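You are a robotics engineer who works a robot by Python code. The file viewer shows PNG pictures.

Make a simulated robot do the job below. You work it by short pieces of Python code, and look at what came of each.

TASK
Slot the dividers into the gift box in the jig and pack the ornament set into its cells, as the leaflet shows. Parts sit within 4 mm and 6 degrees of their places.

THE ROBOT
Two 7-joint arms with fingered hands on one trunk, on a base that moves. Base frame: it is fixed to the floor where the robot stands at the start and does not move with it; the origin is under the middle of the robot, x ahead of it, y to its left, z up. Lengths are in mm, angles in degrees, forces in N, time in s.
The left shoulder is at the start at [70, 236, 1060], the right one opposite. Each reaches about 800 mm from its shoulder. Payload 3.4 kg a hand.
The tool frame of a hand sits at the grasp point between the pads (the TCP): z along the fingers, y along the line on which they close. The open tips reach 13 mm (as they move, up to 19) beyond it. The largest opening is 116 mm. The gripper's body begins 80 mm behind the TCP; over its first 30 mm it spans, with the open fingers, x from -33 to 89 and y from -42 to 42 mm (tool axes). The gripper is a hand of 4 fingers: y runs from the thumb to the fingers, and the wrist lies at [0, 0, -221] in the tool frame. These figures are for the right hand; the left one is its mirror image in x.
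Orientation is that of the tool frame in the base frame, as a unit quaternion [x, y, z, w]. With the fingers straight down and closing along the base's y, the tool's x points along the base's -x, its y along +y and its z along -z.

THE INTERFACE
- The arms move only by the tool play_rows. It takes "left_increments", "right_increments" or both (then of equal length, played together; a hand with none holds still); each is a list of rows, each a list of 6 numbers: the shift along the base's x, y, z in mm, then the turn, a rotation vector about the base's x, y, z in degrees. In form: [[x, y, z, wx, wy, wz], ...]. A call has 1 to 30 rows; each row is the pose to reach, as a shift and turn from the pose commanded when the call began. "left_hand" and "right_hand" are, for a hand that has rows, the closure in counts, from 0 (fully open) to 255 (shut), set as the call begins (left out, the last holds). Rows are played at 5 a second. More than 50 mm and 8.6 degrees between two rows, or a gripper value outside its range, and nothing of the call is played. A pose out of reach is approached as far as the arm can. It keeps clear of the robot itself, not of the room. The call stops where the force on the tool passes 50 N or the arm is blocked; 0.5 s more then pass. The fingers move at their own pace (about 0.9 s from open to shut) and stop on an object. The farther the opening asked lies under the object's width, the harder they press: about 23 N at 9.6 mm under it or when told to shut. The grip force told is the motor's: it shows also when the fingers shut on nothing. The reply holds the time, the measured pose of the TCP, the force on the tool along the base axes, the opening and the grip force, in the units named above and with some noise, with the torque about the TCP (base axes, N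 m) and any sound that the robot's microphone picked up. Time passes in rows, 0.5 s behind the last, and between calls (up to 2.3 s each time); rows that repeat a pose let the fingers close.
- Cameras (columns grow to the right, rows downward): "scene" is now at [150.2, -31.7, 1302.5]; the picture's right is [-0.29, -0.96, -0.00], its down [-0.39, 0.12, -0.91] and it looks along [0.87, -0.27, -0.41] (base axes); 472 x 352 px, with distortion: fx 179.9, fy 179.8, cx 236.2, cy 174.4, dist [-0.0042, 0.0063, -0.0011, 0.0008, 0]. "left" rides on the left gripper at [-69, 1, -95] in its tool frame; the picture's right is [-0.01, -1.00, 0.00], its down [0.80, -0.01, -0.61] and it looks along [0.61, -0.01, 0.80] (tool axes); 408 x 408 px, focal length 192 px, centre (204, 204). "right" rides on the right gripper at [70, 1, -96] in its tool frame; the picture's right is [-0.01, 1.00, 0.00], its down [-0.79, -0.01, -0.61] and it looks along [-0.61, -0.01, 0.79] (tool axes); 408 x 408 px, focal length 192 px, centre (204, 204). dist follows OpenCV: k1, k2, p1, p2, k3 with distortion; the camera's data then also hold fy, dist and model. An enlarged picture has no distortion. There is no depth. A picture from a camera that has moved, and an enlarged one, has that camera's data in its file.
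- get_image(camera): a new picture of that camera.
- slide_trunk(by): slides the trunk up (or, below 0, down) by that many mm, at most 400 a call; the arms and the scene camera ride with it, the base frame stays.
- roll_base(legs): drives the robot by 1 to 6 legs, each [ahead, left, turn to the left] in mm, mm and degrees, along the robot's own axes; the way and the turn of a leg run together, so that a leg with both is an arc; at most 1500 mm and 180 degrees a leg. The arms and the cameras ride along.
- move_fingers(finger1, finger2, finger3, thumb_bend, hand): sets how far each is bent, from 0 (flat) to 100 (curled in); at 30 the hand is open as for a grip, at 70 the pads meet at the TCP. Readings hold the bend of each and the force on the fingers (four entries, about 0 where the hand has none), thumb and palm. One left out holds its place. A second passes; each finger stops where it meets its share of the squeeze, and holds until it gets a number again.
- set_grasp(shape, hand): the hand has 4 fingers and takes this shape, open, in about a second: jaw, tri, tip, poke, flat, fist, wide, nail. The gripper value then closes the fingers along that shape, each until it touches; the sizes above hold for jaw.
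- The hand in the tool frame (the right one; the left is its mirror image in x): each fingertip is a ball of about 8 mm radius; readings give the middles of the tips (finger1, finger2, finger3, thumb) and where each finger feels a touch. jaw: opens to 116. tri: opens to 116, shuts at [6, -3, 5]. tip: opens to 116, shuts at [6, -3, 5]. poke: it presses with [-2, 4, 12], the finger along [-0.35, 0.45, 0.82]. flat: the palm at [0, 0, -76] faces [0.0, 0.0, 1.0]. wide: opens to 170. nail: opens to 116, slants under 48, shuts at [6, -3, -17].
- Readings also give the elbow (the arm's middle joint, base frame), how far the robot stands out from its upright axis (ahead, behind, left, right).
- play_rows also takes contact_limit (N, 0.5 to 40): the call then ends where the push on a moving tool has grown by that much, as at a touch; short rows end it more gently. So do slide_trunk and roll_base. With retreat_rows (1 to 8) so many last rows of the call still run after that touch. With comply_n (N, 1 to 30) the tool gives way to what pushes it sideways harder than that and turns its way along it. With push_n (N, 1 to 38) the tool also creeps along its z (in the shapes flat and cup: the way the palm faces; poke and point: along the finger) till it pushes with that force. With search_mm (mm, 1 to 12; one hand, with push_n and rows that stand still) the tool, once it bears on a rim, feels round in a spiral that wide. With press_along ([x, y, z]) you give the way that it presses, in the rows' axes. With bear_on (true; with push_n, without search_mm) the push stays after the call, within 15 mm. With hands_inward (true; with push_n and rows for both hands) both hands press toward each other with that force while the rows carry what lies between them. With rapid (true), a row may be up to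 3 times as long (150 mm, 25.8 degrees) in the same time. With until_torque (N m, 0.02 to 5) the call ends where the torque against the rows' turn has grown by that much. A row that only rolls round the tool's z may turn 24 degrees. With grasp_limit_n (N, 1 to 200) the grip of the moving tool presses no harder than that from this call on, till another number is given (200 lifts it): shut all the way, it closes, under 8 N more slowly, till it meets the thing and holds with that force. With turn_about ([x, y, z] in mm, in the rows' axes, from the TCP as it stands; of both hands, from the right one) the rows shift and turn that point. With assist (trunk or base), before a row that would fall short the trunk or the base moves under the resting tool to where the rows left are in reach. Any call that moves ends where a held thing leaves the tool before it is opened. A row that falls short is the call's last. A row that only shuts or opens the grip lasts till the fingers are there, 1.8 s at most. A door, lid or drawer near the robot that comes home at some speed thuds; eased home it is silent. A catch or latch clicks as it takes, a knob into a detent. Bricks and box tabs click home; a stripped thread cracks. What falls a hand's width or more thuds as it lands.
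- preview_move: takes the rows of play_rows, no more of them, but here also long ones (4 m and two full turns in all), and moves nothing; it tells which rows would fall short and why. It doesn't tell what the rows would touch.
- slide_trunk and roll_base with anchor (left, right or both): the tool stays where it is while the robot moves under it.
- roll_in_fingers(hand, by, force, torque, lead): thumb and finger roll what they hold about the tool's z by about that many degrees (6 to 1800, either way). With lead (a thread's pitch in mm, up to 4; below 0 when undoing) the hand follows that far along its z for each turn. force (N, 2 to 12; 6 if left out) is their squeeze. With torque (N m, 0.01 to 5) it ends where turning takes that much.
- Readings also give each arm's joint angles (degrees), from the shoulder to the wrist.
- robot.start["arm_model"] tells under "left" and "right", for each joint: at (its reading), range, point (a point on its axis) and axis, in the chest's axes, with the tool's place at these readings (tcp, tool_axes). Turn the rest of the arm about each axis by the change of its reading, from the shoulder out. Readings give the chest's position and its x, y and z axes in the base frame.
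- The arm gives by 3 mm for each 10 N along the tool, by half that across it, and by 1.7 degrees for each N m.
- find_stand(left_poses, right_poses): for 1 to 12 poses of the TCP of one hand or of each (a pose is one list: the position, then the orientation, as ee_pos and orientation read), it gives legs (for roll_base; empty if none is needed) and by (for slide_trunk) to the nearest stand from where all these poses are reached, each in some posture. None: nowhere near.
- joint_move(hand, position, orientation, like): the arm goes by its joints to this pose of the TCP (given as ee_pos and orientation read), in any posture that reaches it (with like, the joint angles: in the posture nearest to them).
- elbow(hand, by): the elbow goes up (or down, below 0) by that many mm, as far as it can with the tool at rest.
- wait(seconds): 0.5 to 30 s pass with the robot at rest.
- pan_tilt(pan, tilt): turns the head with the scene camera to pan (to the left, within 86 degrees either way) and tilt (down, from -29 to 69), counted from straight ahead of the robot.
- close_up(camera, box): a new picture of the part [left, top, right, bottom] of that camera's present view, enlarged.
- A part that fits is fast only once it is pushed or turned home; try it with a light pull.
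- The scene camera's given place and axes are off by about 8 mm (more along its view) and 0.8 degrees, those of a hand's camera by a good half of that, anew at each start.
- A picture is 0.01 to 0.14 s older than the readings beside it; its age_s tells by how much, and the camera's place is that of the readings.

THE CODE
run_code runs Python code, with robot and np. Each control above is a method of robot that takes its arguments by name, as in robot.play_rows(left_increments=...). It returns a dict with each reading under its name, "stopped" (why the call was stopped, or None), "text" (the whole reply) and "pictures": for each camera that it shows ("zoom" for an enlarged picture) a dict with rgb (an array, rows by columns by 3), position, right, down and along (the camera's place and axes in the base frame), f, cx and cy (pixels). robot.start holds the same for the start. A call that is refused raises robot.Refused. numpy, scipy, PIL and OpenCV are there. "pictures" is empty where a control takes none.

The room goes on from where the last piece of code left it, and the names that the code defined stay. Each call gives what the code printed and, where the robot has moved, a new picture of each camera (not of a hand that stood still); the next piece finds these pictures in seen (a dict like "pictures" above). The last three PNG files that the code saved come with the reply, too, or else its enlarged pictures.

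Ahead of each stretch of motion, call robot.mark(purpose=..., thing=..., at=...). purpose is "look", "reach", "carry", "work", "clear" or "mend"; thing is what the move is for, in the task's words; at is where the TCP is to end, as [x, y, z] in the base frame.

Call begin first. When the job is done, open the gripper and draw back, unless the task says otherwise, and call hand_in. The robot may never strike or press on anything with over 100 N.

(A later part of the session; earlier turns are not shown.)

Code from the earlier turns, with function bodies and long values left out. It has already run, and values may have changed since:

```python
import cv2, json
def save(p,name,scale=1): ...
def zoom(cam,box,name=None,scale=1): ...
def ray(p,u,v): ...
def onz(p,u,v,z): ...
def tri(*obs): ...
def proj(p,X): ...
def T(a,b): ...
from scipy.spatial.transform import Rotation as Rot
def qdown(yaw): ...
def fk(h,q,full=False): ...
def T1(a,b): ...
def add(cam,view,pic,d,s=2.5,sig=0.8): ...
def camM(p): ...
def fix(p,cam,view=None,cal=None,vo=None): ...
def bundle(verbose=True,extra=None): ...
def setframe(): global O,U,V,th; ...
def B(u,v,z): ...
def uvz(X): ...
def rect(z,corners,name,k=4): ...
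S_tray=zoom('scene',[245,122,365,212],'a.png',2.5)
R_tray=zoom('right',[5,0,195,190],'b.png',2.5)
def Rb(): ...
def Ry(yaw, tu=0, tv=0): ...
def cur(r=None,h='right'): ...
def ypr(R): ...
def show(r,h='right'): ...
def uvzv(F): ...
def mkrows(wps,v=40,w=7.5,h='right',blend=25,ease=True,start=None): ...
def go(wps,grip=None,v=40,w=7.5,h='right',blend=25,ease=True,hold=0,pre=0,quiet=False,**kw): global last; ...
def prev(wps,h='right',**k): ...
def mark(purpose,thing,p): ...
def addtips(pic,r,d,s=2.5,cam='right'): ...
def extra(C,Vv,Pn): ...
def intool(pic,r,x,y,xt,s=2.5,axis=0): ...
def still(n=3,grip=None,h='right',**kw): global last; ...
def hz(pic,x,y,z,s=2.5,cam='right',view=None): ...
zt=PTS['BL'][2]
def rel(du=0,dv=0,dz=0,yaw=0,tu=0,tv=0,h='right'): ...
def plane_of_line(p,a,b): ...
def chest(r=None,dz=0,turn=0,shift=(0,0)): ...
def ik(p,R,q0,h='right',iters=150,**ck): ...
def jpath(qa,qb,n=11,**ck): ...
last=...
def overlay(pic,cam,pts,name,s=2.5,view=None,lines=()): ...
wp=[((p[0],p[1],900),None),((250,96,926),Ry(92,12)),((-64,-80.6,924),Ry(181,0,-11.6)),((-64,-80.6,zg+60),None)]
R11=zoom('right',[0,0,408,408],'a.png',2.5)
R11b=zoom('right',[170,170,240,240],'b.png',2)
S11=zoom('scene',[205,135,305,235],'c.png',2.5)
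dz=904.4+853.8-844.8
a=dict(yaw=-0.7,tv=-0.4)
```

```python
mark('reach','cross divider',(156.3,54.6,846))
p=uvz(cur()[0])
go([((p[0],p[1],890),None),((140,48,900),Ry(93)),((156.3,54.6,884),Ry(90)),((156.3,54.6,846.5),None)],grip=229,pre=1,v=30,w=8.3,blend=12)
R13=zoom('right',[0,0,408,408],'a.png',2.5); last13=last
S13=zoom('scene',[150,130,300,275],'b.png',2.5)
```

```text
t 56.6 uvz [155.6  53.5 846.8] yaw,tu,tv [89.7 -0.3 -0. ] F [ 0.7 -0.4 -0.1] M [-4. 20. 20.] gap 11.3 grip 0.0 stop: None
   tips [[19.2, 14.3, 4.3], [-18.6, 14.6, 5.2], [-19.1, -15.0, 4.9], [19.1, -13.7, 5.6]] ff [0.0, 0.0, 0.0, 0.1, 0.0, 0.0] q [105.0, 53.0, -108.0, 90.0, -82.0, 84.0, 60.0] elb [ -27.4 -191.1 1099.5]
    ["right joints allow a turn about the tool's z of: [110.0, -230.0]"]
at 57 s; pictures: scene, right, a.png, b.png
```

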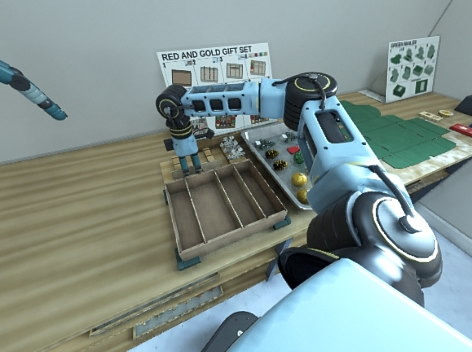

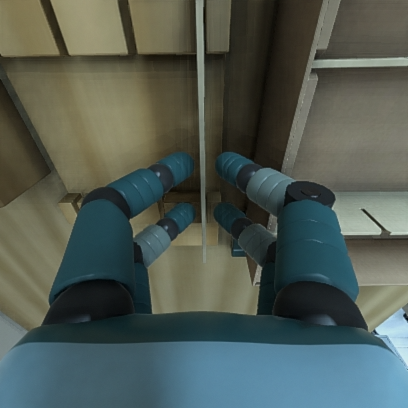

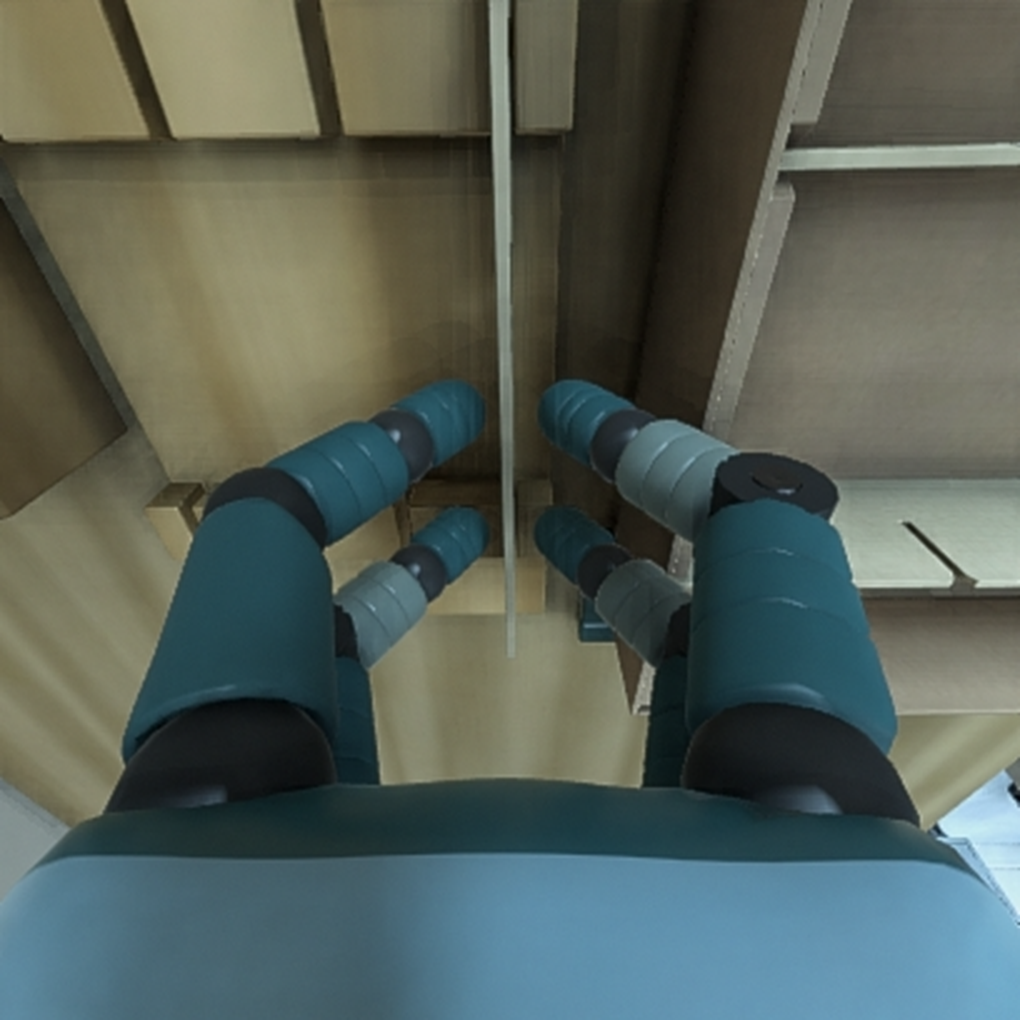

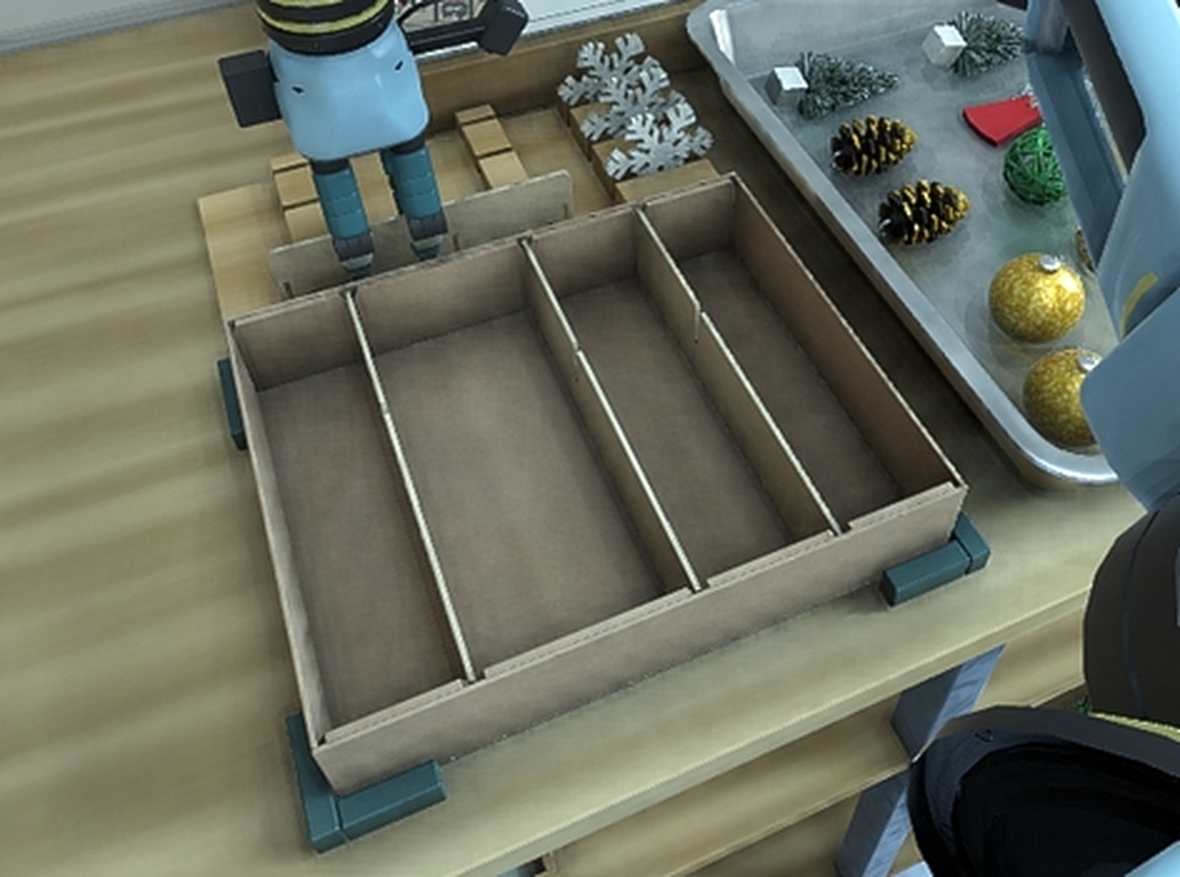

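```python
still(1,255,grasp_limit_n=15)
p=uvz(cur()[0]); zg=p[2]
mark('carry','cross divider',(31,p[1]-29.6,zg))
go([((p[0],p[1],916),None),((31,p[1]-29.6,916),Ry(90.3)),((31,p[1]-29.6,zg+57),None)],v=25,w=8.3,blend=10)
R14=zoom('right',[0,0,408,408],'a.png',2.5); last14=last
S14=zoom('scene',[175,150,265,215],'b.png',2.5)
R14a=zoom('right',[165,15,245,95],'c.png',2)
```

```text
t 57.9 uvz [155.8  53.3 846.3] yaw,tu,tv [89.9 -0.3 -0.2] F [ 0.4 -0.6  0. ] M [ 47. -32.  60.] gap 0.0 grip 14.8 stop: None
   tips [[18.6, 7.7, 3.9], [-18.5, 7.2, 3.8], [-18.1, -5.1, 4.4], [18.5, -5.0, 4.0]] ff [12.7, 13.4, 11.8, 0.0, 14.8, 0.0] q [105.0, 53.0, -108.0, 90.0, -82.0, 84.0, 60.0] elb [ -27.9 -190.6 1099.4]
    ["right joints allow a turn about the tool's z of: [110.0, -230.0]", 'right_mean force: [0.04, -0.19, 0.0]', 'right_touch: [[18.3, 1.1, 3.5], [-19.2, 1.7, 3.9], [-18.6, 0.2, 3.8], [19.6, -0.2, 4.8]]']
t 60.5 uvz [ 30.1  24.2 903.7] yaw,tu,tv [90.2  0.1 -0.2] F [-0.1 -0.1  0.4] M [-2. 10. 10.] gap 0.0 grip 15.0 stop: None
   tips [[18.6, 7.7, 3.9], [-18.5, 7.2, 3.8], [-18.1, -5.1, 4.4], [18.5, -5.0, 4.0]] ff [14.8, 13.3, 12.9, 0.0, 14.9, 0.0] q [115.0, 71.0, -105.0, 123.0, -79.0, 93.0, 76.0] elb [ -76.5 -265.3 1103. ]
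    ["right joints allow a turn about the tool's z of: [90.0, -240.0]", 'right_touch: [[18.2, 2.6, 3.5], [-17.7, 1.9, 4.0], [-19.3, 0.0, 3.8], [19.5, 0.3, 4.3]]']
at 61 s; pictures: scene, right, a.png, b.png, c.png
```

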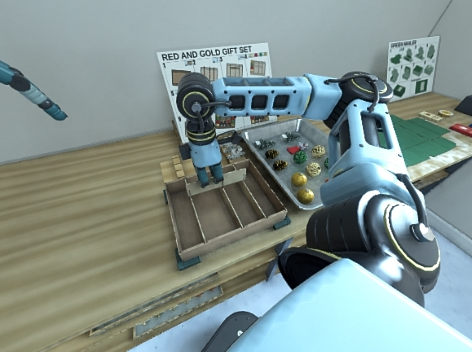

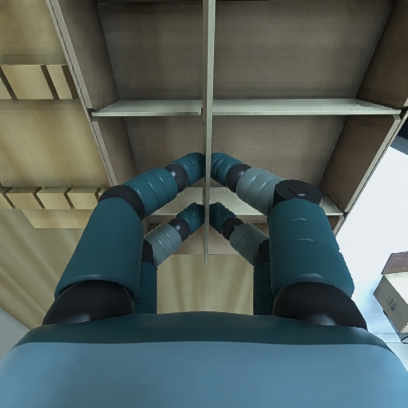

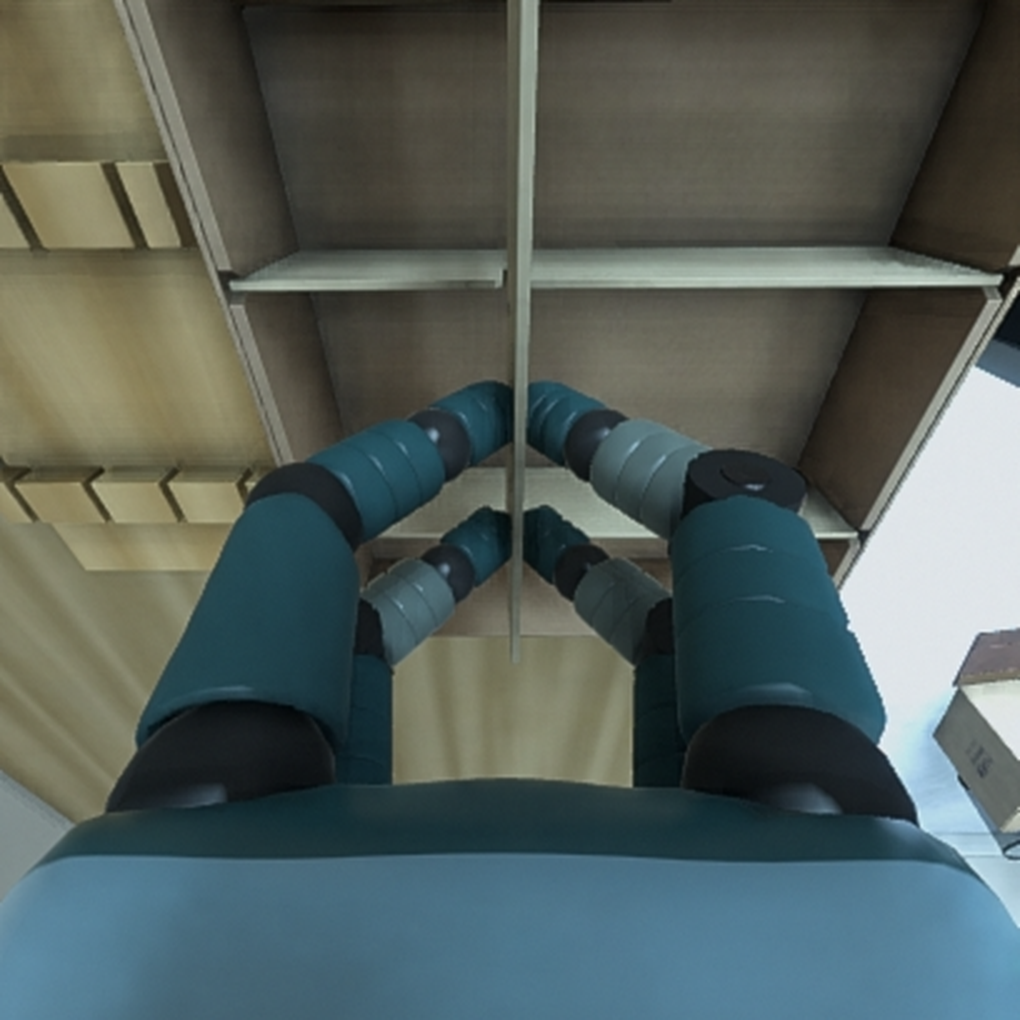

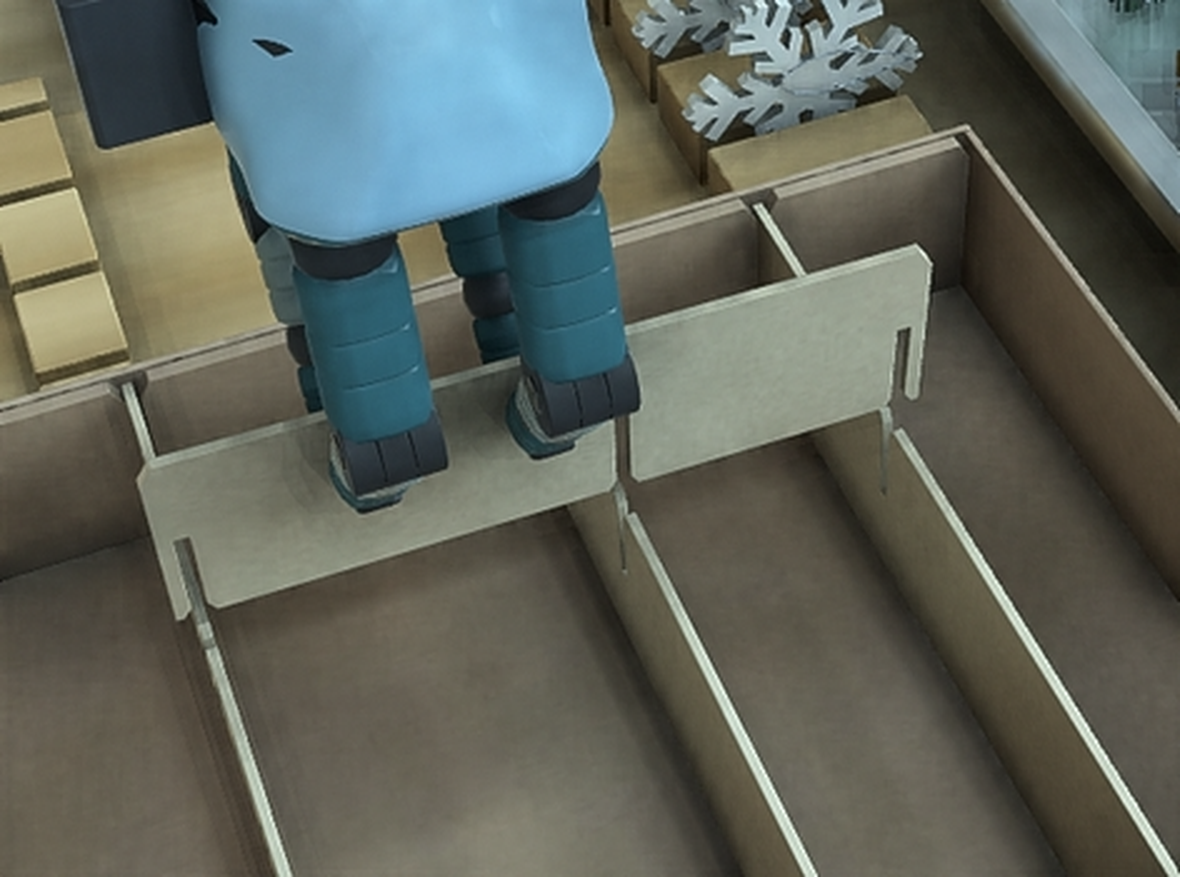

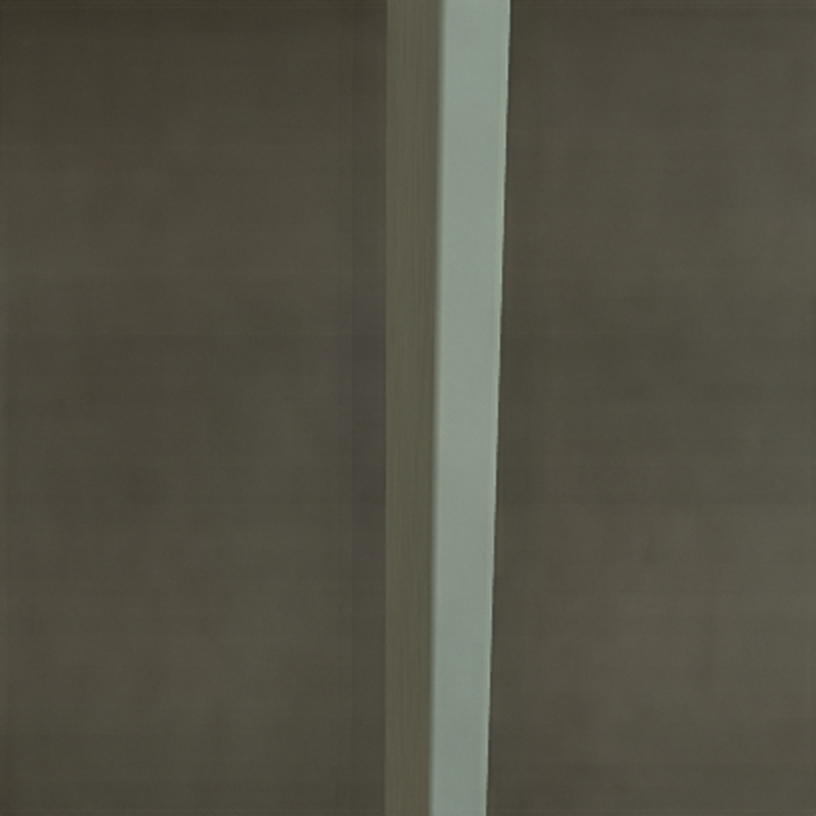

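```python
dz=903.7+853.8-846.3
R14b=zoom('right',[175,85,235,145],'a.png',2)
print('top',hz(R14a,476,3,dz,2),hz(R14a,458,812,dz,2),hz(R14,515,660,dz))
print('bottom far face',hz(R14a,387,3,dz-50,2),hz(R14a,386,812,dz-50,2))
print('notch mid far corner',hz(R14,502,284,853.8))
print('scene slots',[hz(S14,x,y,dz-50,cam='scene') for x,y in [(203,612),(623,484),(901,402)]])
print('scene slot tops',[hz(S14,x,y,dz-25,cam='scene') for x,y in [(182,538),(905,328)]])
print('scene top',[hz(S14,x,y,dz,cam='scene') for x,y in [(148,462),(917,246)]])
print('scene notch near',[hz(S14,x,y,853.8,cam='scene') for x,y in [(211,648),(632,514),(900,431)]],'far',[hz(S14,x,y,853.8,cam='scene') for x,y in [(203,624),(620,492),(886,409)]])
```

```text
top [ 28.3 -57.8 911.2] [ 28.6 -34.5 911.2] [ 30.   79.5 911.2]
bottom far face [ 31.8 -64.1 861.2] [ 32.1 -27.7 861.2]
notch mid far corner [ 33.8 -15.  853.8]
scene slots [array([ 31.2,  80.8, 861.2]), array([ 29.6, -13.2, 861.2]), array([ 27.6, -80.6, 861.2])]
scene slot tops [array([ 30.9,  80.7, 886.2]), array([ 27. , -80.3, 886.2])]
scene top [array([ 30.4,  82.8, 911.2]), array([ 26.5, -81.9, 911.2])]
scene notch near [array([ 27.2,  81.4, 853.8]), array([ 26.6, -13.9, 853.8]), array([ 25.5, -79.6, 853.8])] far [array([ 34.2,  81.4, 853.8]), array([ 33.7, -13.7, 853.8]), array([ 33.1, -79.5, 853.8])]
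at 61 s; pictures: a.png
```

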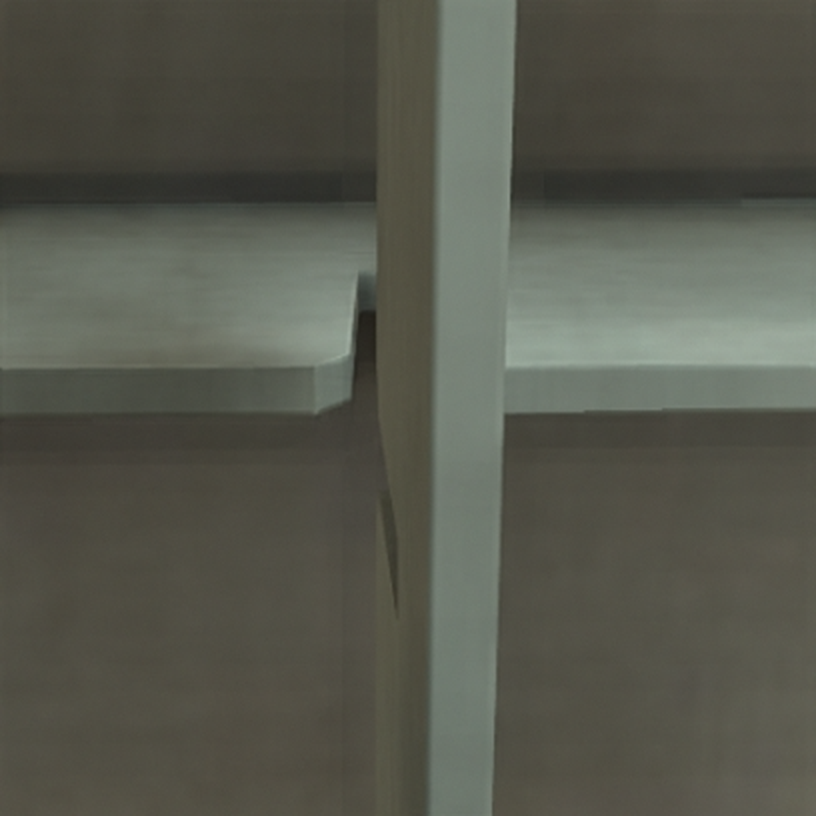

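```python
mark('work','cross divider',(31,24.5,846))
a=dict(yaw=0.5,tv=2.0)
go([rel(0.8,0.3,-3,**a),rel(0.8,0.3,-62,**a)],v=4,w=1.5,blend=1,contact_limit=5)
S15=zoom('scene',[175,155,265,220],'a.png',2.5)
R15=zoom('right',[0,0,408,408],'b.png',2.5)
```

```text
t 64.9 uvz [ 31.1  24.1 844.2] yaw,tu,tv [90.9 -0.1  1.9] F [-0.2  0.4  1.1] M [-28. -15.  10.] gap 0.0 grip 15.1 stop: stopped in row 18 (right hand): the force on the tool changed by as much as was asked; the commanded pose now lies on the row's line, as far along as the tool got
   tips [[19.1, 7.8, 4.1], [-18.5, 7.2, 3.8], [-18.4, -6.0, 3.9], [18.5, -5.0, 4.0]] ff [16.1, 13.0, 13.0, 0.1, 16.2, 0.0] q [110.0, 70.0, -111.0, 122.0, -84.0, 86.0, 74.0] elb [ -72.7 -257.4 1089.3]
    ["right joints allow a turn about the tool's z of: [100.0, -240.0]", "stopped in row 18 (right hand): the force on the tool changed by as much as was asked; the commanded pose now lies on the row's line, as far along as the tool got", 'right_touch: [[19.1, 1.9, 4.3], [-19.0, 1.7, 4.3], [-19.0, 0.0, 4.4], [19.0, 0.2, 4.0]]']
at 65 s; pictures: scene, right, a.png, b.png
```

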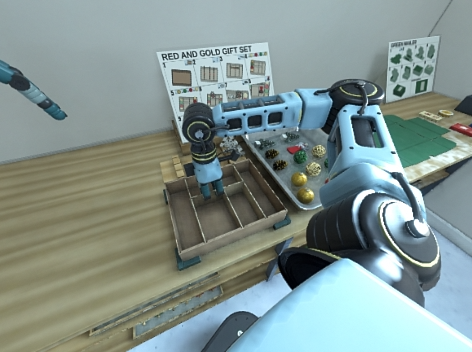

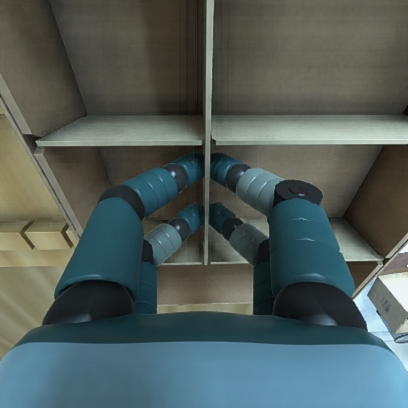

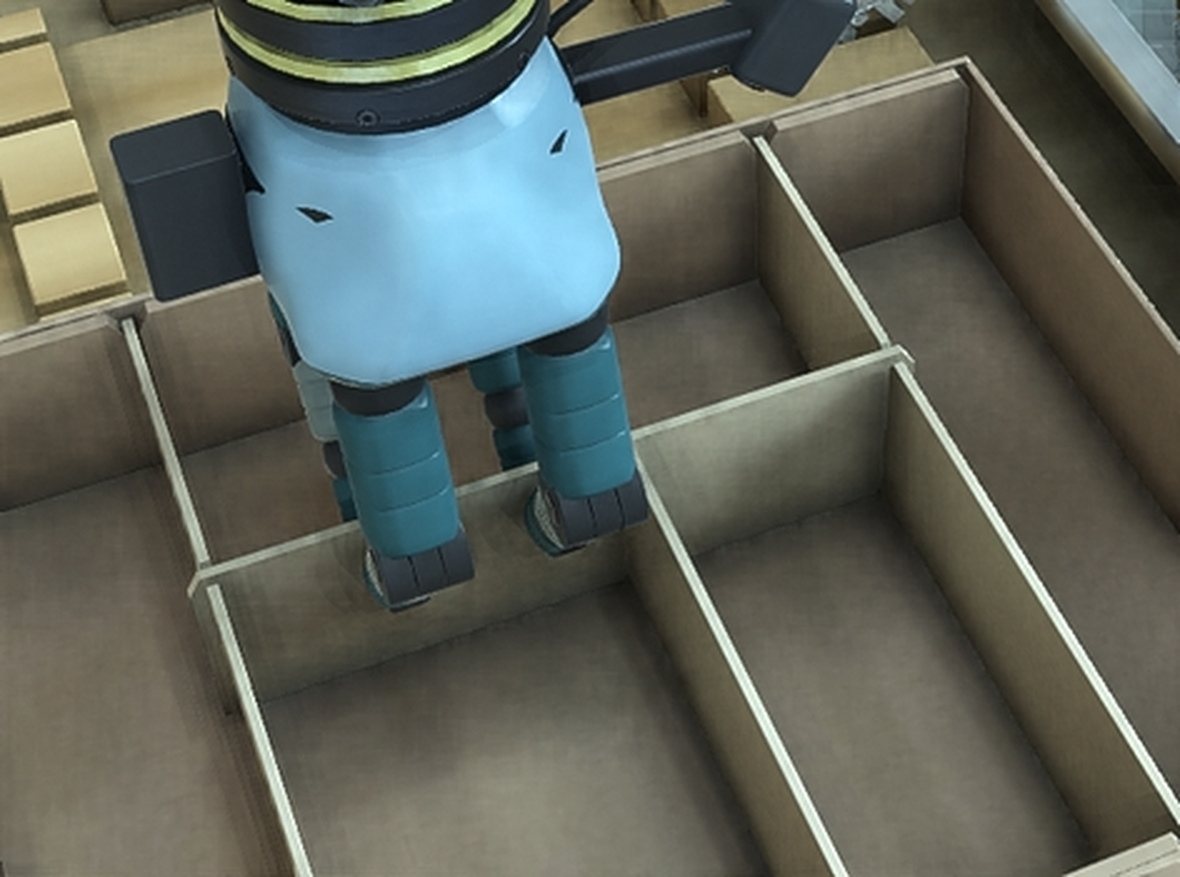

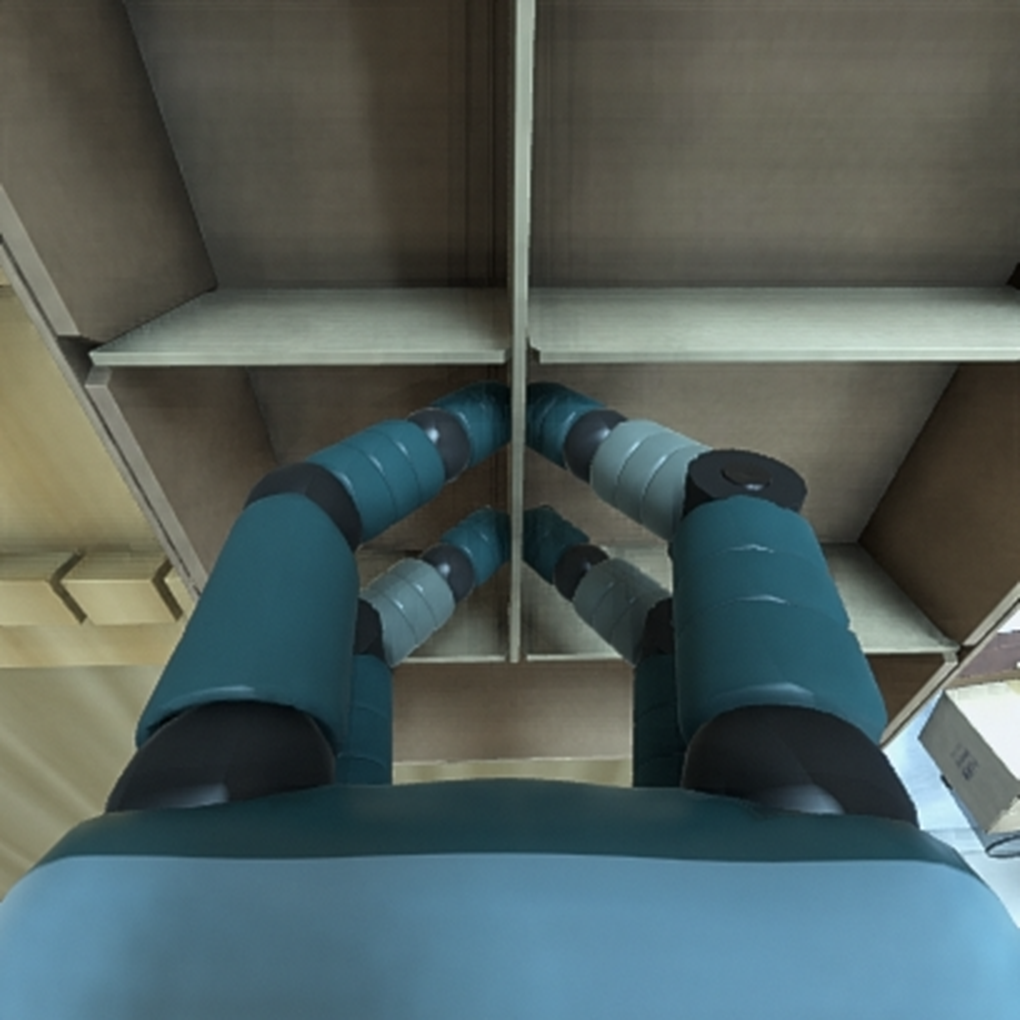

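```python
def conefit(pic,cam,pts,s=2.5,view=None):
    q=fix(pic,cam,view); D=np.array([ray(q,x/s,y/s)[1] for x,y in pts])
    a=np.linalg.lstsq(D,np.ones(len(D)),rcond=None)[0]; c=1/np.linalg.norm(a)
    return q['position'],a*c,np.arccos(c)
def tri_rays(rs):
    A=np.zeros((3,3));b=np.zeros(3)
    for o,d in rs: M=np.eye(3)-np.outer(d,d);A+=M;b+=M@o
    X=np.linalg.solve(A,b); return X,[round(float(np.linalg.norm(np.cross(X-o,d))),1) for o,d in rs]
def colmask(im,kind):
    h=cv2.cvtColor(np.asarray(im).astype(np.uint8),cv2.COLOR_RGB2HSV).astype(int); H,S_,Vv=h[...,0],h[...,1],h[...,2]
    if kind=='gold': m=(H>15)&(H<36)&(S_>105)&(Vv>35)
    if kind=='red': m=((H<8)|(H>168))&(S_>140)&(Vv>40)
    if kind=='green': m=(H>55)&(H<85)&(S_>125)&(Vv>25)
    if kind=='straw': m=(H>17)&(H<45)&(S_>45)&(Vv>60)
    return m.astype(np.uint8)
def ballcone(pic,cam,kind,X0,view=None,rad=25,tol=5,dbg=None):
    q=fix(pic,cam,view); im=np.asarray(pic['rgb']); m=colmask(im,kind)
    yy,xx=np.mgrid[:im.shape[0],:im.shape[1]]
    D=((xx+.5-q['cx'])/q['f'])[...,None]*q['right']+((yy+.5-q['cy'])/q['f'])[...,None]*q['down']+q['along']; D/=np.linalg.norm(D,axis=-1,keepdims=True)
    dist=np.linalg.norm(np.cross(X0-q['position'],D),axis=-1)
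    m=m*(dist<rad+tol); m=cv2.morphologyEx(m.astype(np.uint8),cv2.MORPH_OPEN,np.ones((2,2),np.uint8))
    pts=np.column_stack(np.nonzero(m)[::-1]).astype(np.float32); hull=cv2.convexHull(pts)[:,0]+0.5
    o,a,ang=conefit(pic,cam,hull,1,view)
    for k in range(3):
        Dh=np.array([ray(q,x,y)[1] for x,y in hull]); e=np.abs(np.arccos(np.clip(Dh@a,-1,1))-ang); keep=e<max(np.percentile(e,75),1e-3)
        o,a,ang=conefit(pic,cam,hull[keep],1,view)
    return o,a,ang
BALL={}
for n,k,a,b in [('G1','gold',(591,715),(852,80)),('G2','gold',(530,557),(720,291)),('S1','straw',(667,460),(465,242)),('S2','straw',(722,286),(177,358)),('E1','green',(542,343),(451,480)),('E2','green',(851,397),(160,90))]:
    X0,e=tri((fix(S_tray,'scene','s1'),a[0]/2.5,a[1]/2.5),(fix(R_tray,'right','r1'),b[0]/2.5,b[1]/2.5))
    c1=ballcone(S_tray,'scene',k,X0,'s1',tol=4); c2=ballcone(R_tray,'right',k,X0,'r1',tol=4)
    X,e2=tri_rays([c1[:2],c2[:2]]); BALL[n]=X
    print(n,uvz(X0),e,uvz(X),e2,'r',[round(np.linalg.norm(X-c[0])*np.sin(c[2]),1) for c in (c1,c2)])
for n,a,b in [('G2cap',(550,497),(698,294)),('G1cap',(613,659),(836,73))]:
    X,e=tri((fix(S_tray,'scene','s1'),a[0]/2.5,a[1]/2.5),(fix(R_tray,'right','r1'),b[0]/2.5,b[1]/2.5)); print(n,uvz(X),e)
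z=zoom('scene',[290,168,322,206],'a.png',2.5)
```

```text
G1 [ -78.9 -234.6  832. ] [0.6, 0.6] [ -77.8 -235.1  828.8] [1.1, 1.1] r [np.float64(22.9), np.float64(22.9)]
G2 [ -16.1 -259.5  830.3] [0.4, 0.4] [ -15.6 -259.2  828.3] [0.9, 0.9] r [np.float64(23.4), np.float64(23.3)]
S1 [   4.1 -334.7  828.6] [0.6, 0.6] [   5.  -334.2  826.3] [0.7, 0.7] r [np.float64(23.3), np.float64(23.7)]
S2 [  72.1 -417.2  831.3] [0.3, 0.3] [  75.6 -421.7  821.8] [0.9, 0.9] r [np.float64(25.3), np.float64(24.2)]
E1 [  73.8 -334.   828.6] [0.8, 0.8] [  74.7 -334.7  825.6] [0.9, 0.9] r [np.float64(23.3), np.float64(23.5)]
E2 [   3.5 -417.9  829.6] [0.3, 0.3] [   4.8 -419.4  825.2] [0.7, 0.7] r [np.float64(23.3), np.float64(23.6)]
G2cap [ -15.8 -258.3  859.1] [0.1, 0.1]
G1cap [ -77.5 -234.4  857.6] [0.1, 0.1]
at 65 s; pictures: a.png
```

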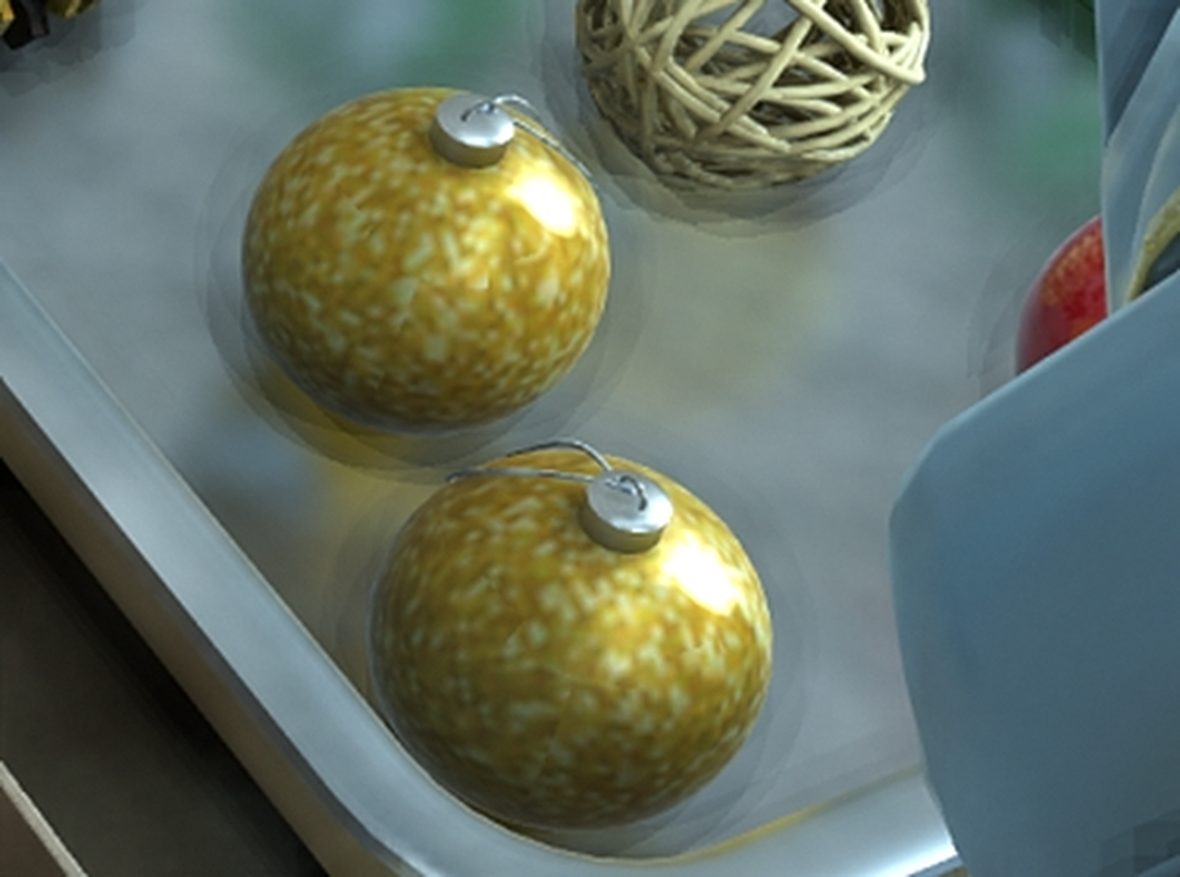

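```python
ZB=827.6
def cnt(g): return int(round(np.clip(255*(1-g/116),0,255)))
def Rt(yaw,a=0): return Ry(yaw)*Rot.from_euler('x',a,degrees=True)
def tcp_for(c,R,off): return tuple(np.array(c,float)-uvzv(R.apply(off)))
mark('clear','cross divider',(31,24,974))
still(1,229)
last=robot.slide_trunk(by=130); show(last)
cS1=(4.6,-334.4,ZB); Rg=Rt(90,-13); tg=tcp_for(cS1,Rg,[0,0,20.4]); print(tg)
mark('reach','straw ball',tg)
wp=[((20,-250,940),Rt(90,-8)),((tg[0],tg[1],tg[2]+55),Rg),((tg[0],tg[1],tg[2]+28),None)]
prev(wp)
go(wp,grip=cnt(37),v=40,blend=20)
R16=zoom('right',[0,0,408,408],'a.png',2.5); last16=last
R16z=zoom('right',[124,70,284,230],'b.png',2.5)
```

```text
t 66.0 uvz [ 31.   24.1 844.2] yaw,tu,tv [90.8  0.1  1.8] F [-0.5 -0.3  0.8] M [-18. -14.  20.] gap 12.9 grip 0.0 stop: None
   tips [[19.4, 15.0, 4.3], [-19.2, 14.2, 5.7], [-18.6, -12.2, 4.4], [19.9, -14.2, 4.9]] ff [0.0, 0.1, 0.1, 0.0, 0.0, 0.1] q [110.0, 70.0, -111.0, 122.0, -84.0, 85.0, 74.0] elb [ -70.5 -263.3 1092. ]
    ["right joints allow a turn about the tool's z of: [100.0, -240.0]", 'right_mean force: [-0.02, 0.0, 0.47]']
t 68.2 uvz [ 31.6  22.6 973.3] yaw,tu,tv [90.8  0.1  1.8] F [-0.4 -0.1 -0.3] M [ -6. -22.  20.] gap 12.8 grip 0.1 stop: None
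   tips [[19.4, 13.8, 3.8], [-19.2, 14.2, 5.7], [-18.6, -12.2, 4.4], [19.9, -14.2, 4.9]] ff [0.0, 0.0, 0.1, 0.1, 0.0, 0.0] q [110.0, 70.0, -111.0, 122.0, -84.0, 85.0, 74.0] elb [ -70.8 -259.9 1222.2]
(np.float64(9.189001508614846), np.float64(-334.4), np.float64(847.4771493216189))
every row is in reach
right fingertips at the last pose, as now bent (base frame): [[835.0, -569.0, 875.0], [842.0, -532.0, 874.0], [868.0, -537.0, 869.0], [862.0, -574.0, 868.0]]
t 71.1 uvz [   7.9 -334.1  876.6] yaw,tu,tv [89.9 -0.1 13.2] F [ 0.5 -0.7  0.6] M [-29.  -6. -30.] gap 36.7 grip 0.0 stop: None
   tips [[18.6, 26.1, 4.4], [-18.8, 26.3, 5.0], [-18.6, -26.2, 4.6], [19.1, -26.1, 5.3]] ff [0.1, 0.0, 0.0, 0.1, 0.0, 0.0] q [104.0, 114.0, -115.0, 97.0, -95.0, 92.0, 9.0] elb [-241.  -351.9 1156.2]
    ["right joints allow a turn about the tool's z of: [160.0, -180.0]"]
at 71 s; pictures: scene, right, left, a.png, b.png
```

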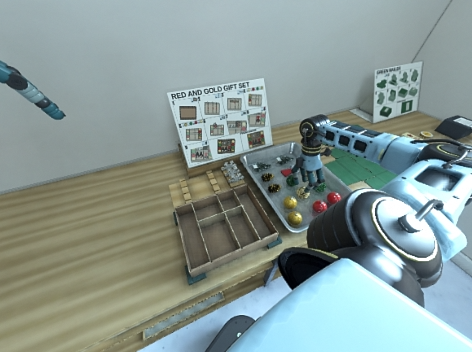

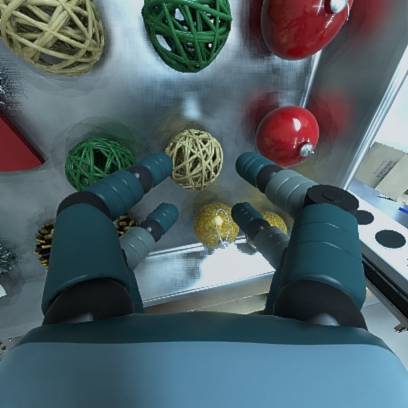

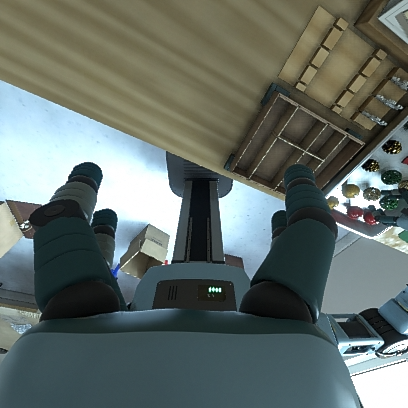

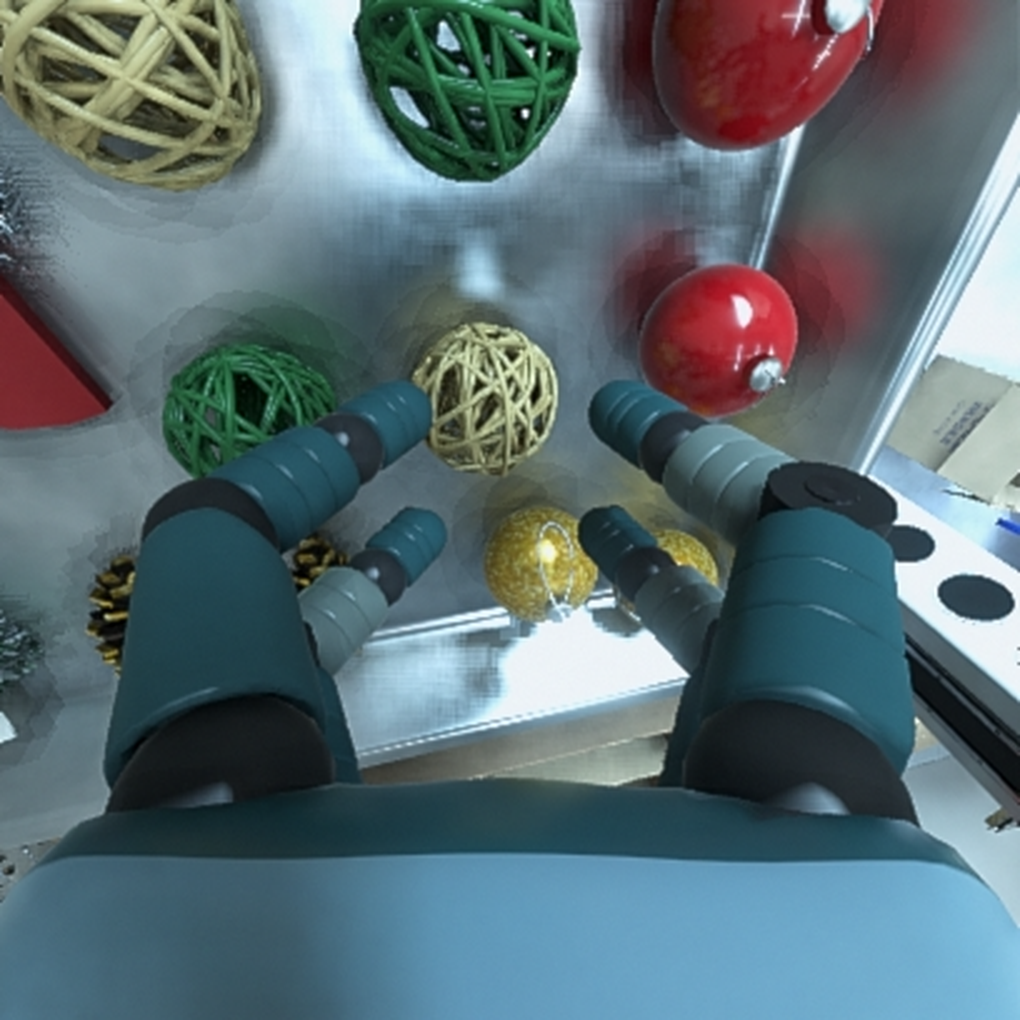

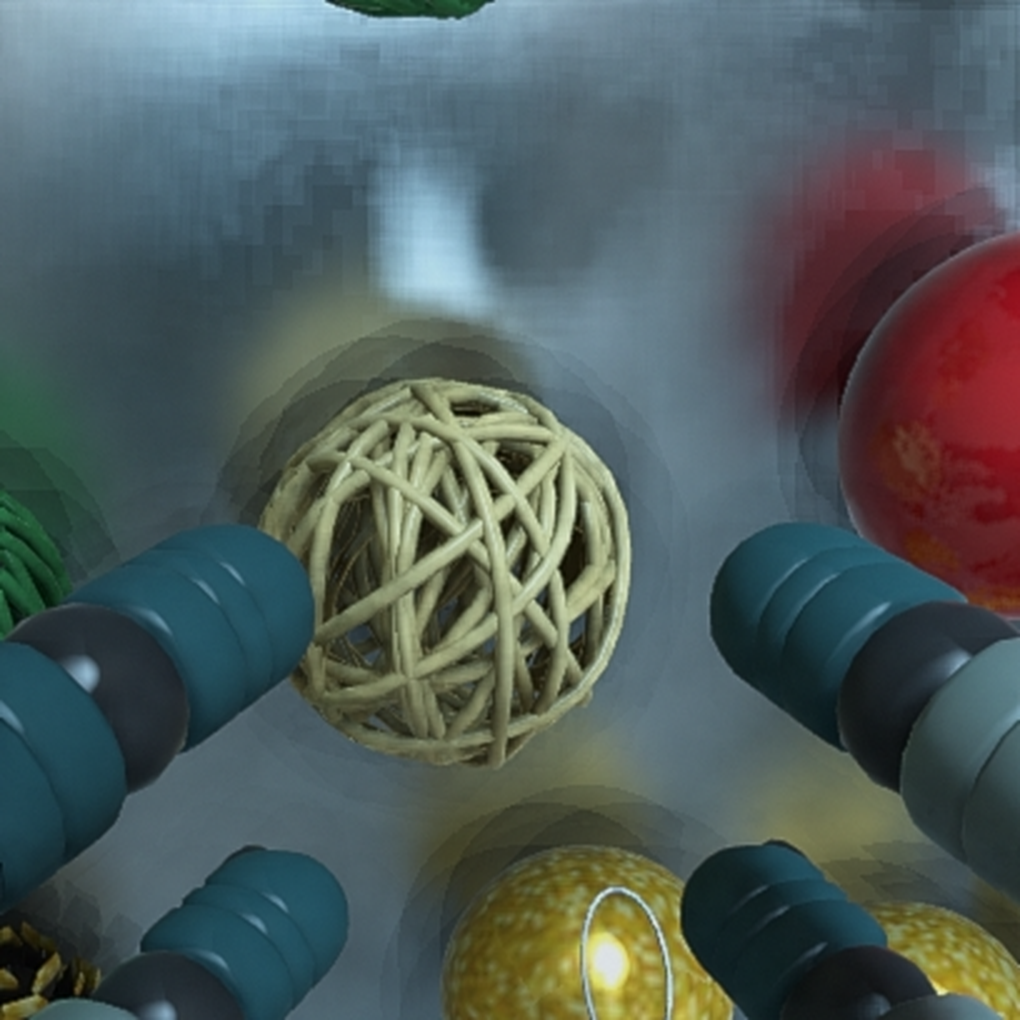

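```python
def onplane(o,a,z): return o+a*(z-o[2])/a[2]
def ballpts(pic,cam,pts,s=2.5,z=None,rad=24,view=None):
    o,a,ang=conefit(pic,cam,pts,s,view); X=onplane(o,a,ZB if z is None else z)
    print('   onZ',uvz(X),'r %.1f'%(np.linalg.norm(X-o)*np.sin(ang)),'| byR',uvz(o+a*rad/np.sin(ang))); return X,(o,a)
X,c3=ballpts(R16z,'right',[(432,377),(530,399),(600,460),(632,560),(615,655),(560,725),(490,768),(400,757),(320,715),(262,520),(305,445),(370,392)])
c1=ballcone(S_tray,'scene','straw',BALL['S1'],'s1',tol=3); c2=ballcone(R_tray,'right','straw',BALL['S1'],'r1',tol=3)
print(uvz(tri_rays([c1[:2],c2[:2],c3])[0]),tri_rays([c1[:2],c2[:2],c3])[1])
R16r=zoom('right',[245,95,330,180],'a.png',2)
Xr,cr=ballpts(R16,'right',[(640,340),(655,300),(690,273),(735,264),(775,280),(798,325),(788,370),(750,408),(710,417),(660,390)])
X,e=tri((fix(R16,'right'),767/2.5,375/2.5),(fix(S_tray,'scene','s1'),895/2.5,540/2.5)); print('R1cap',uvz(X),e)
X,e=tri((fix(R16,'right'),848/2.5,8/2.5),(fix(S_tray,'scene','s1'),1051/2.5,456/2.5)); print('R2cap',uvz(X),e)
ballpts(R16,'right',[(652,60),(660,5),(660,105),(690,140),(735,150),(790,130),(840,85),(880,15)])
ballpts(R16,'right',[(355,35),(370,90),(410,150),(470,181),(530,150),(565,95),(580,40)])
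ballpts(R16,'right',[(165,415),(185,370),(240,343),(300,355),(335,395),(180,460)])
ballpts(R16,'right',[(0,60),(45,140),(100,175),(170,188),(235,160),(263,95),(240,15)])
```

```text
onZ [   6.3 -336.7  827.6] r 24.0 | byR [   6.3 -336.8  827.8]
[   5.4 -335.2  824.1] [1.0, 0.7, 0.3]
   onZ [ -74.  -349.1  827.6] r 24.5 | byR [ -72.1 -350.1  830.3]
R1cap [ -73.  -349.   856.6] [0.1, 0.1]
R2cap [ -64.4 -424.5  857.2] [0.2, 0.2]
   onZ [ -64.7 -426.5  827.6] r 24.7 | byR [ -62.1 -425.9  831.6]
   onZ [   6.4 -421.6  827.6] r 24.1 | byR [   6.5 -421.5  828.1]
   onZ [  75.1 -337.1  827.6] r 23.6 | byR [  75.9 -336.   825.3]
   onZ [  74.9 -418.9  827.6] r 22.8 | byR [  77.2 -419.7  819.9]
at 71 s; pictures: a.png
```

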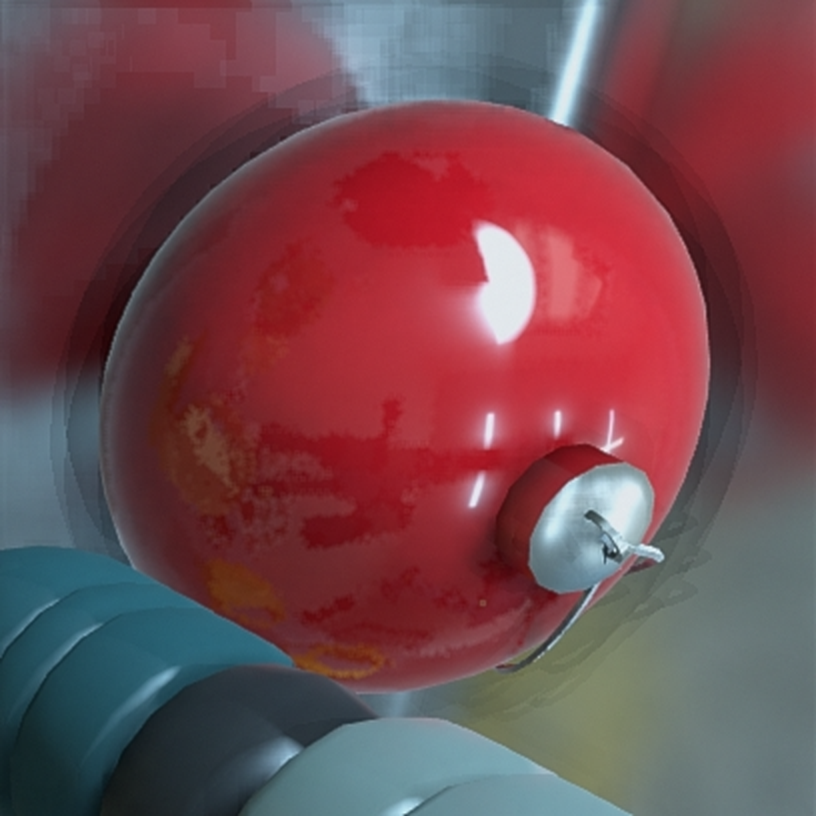

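```python
cS1=(6.3,-336.4,827.4); tg=tcp_for(cS1,Rg,[0,0,20.4])
go([((tg[0],tg[1],tg[2]+12),Rg),(tg,None)],v=10,blend=5)
still(1,255,grasp_limit_n=5)
R17z=zoom('right',[124,90,284,250],'b.png',2.5)
```

```text
t 72.5 uvz [  11.6 -336.1  847.3] yaw,tu,tv [89.9 -0.1 13. ] F [0.6 0.5 0.3] M [-26. -25. -20.] gap 36.7 grip 0.0 stop: None
   tips [[18.6, 26.1, 4.4], [-18.8, 26.3, 5.0], [-18.6, -26.2, 4.6], [19.1, -26.1, 5.3]] ff [0.0, 0.0, 0.1, 0.0, 0.1, 0.0] q [104.0, 111.0, -121.0, 93.0, -95.0, 86.0, 9.0] elb [-233.4 -349.8 1156.4]
    ["right joints allow a turn about the tool's z of: [160.0, -180.0]"]
t 74.0 uvz [  11.8 -336.   847.7] yaw,tu,tv [90.  -0.3 13. ] F [0.9 0.3 1.7] M [  6. -29. -10.] gap 21.7 grip 4.6 stop: None
   tips [[18.8, 20.0, 5.0], [-19.1, 23.7, 5.1], [-19.6, -16.0, 4.7], [18.9, -18.9, 5.3]] ff [0.9, 0.4, 1.7, 0.1, 0.1, 0.0] q [104.0, 111.0, -121.0, 93.0, -95.0, 86.0, 9.0] elb [-233.4 -349.8 1156.4]
    ["right joints allow a turn about the tool's z of: [160.0, -180.0]", 'right_mean force: [0.52, 0.11, 0.73]', 'right_touch: [[15.1, 15.3, 8.4], [-15.5, 18.7, 8.9], [-14.2, -13.1, 9.1], -]']
at 74 s; pictures: scene, right, b.png
```

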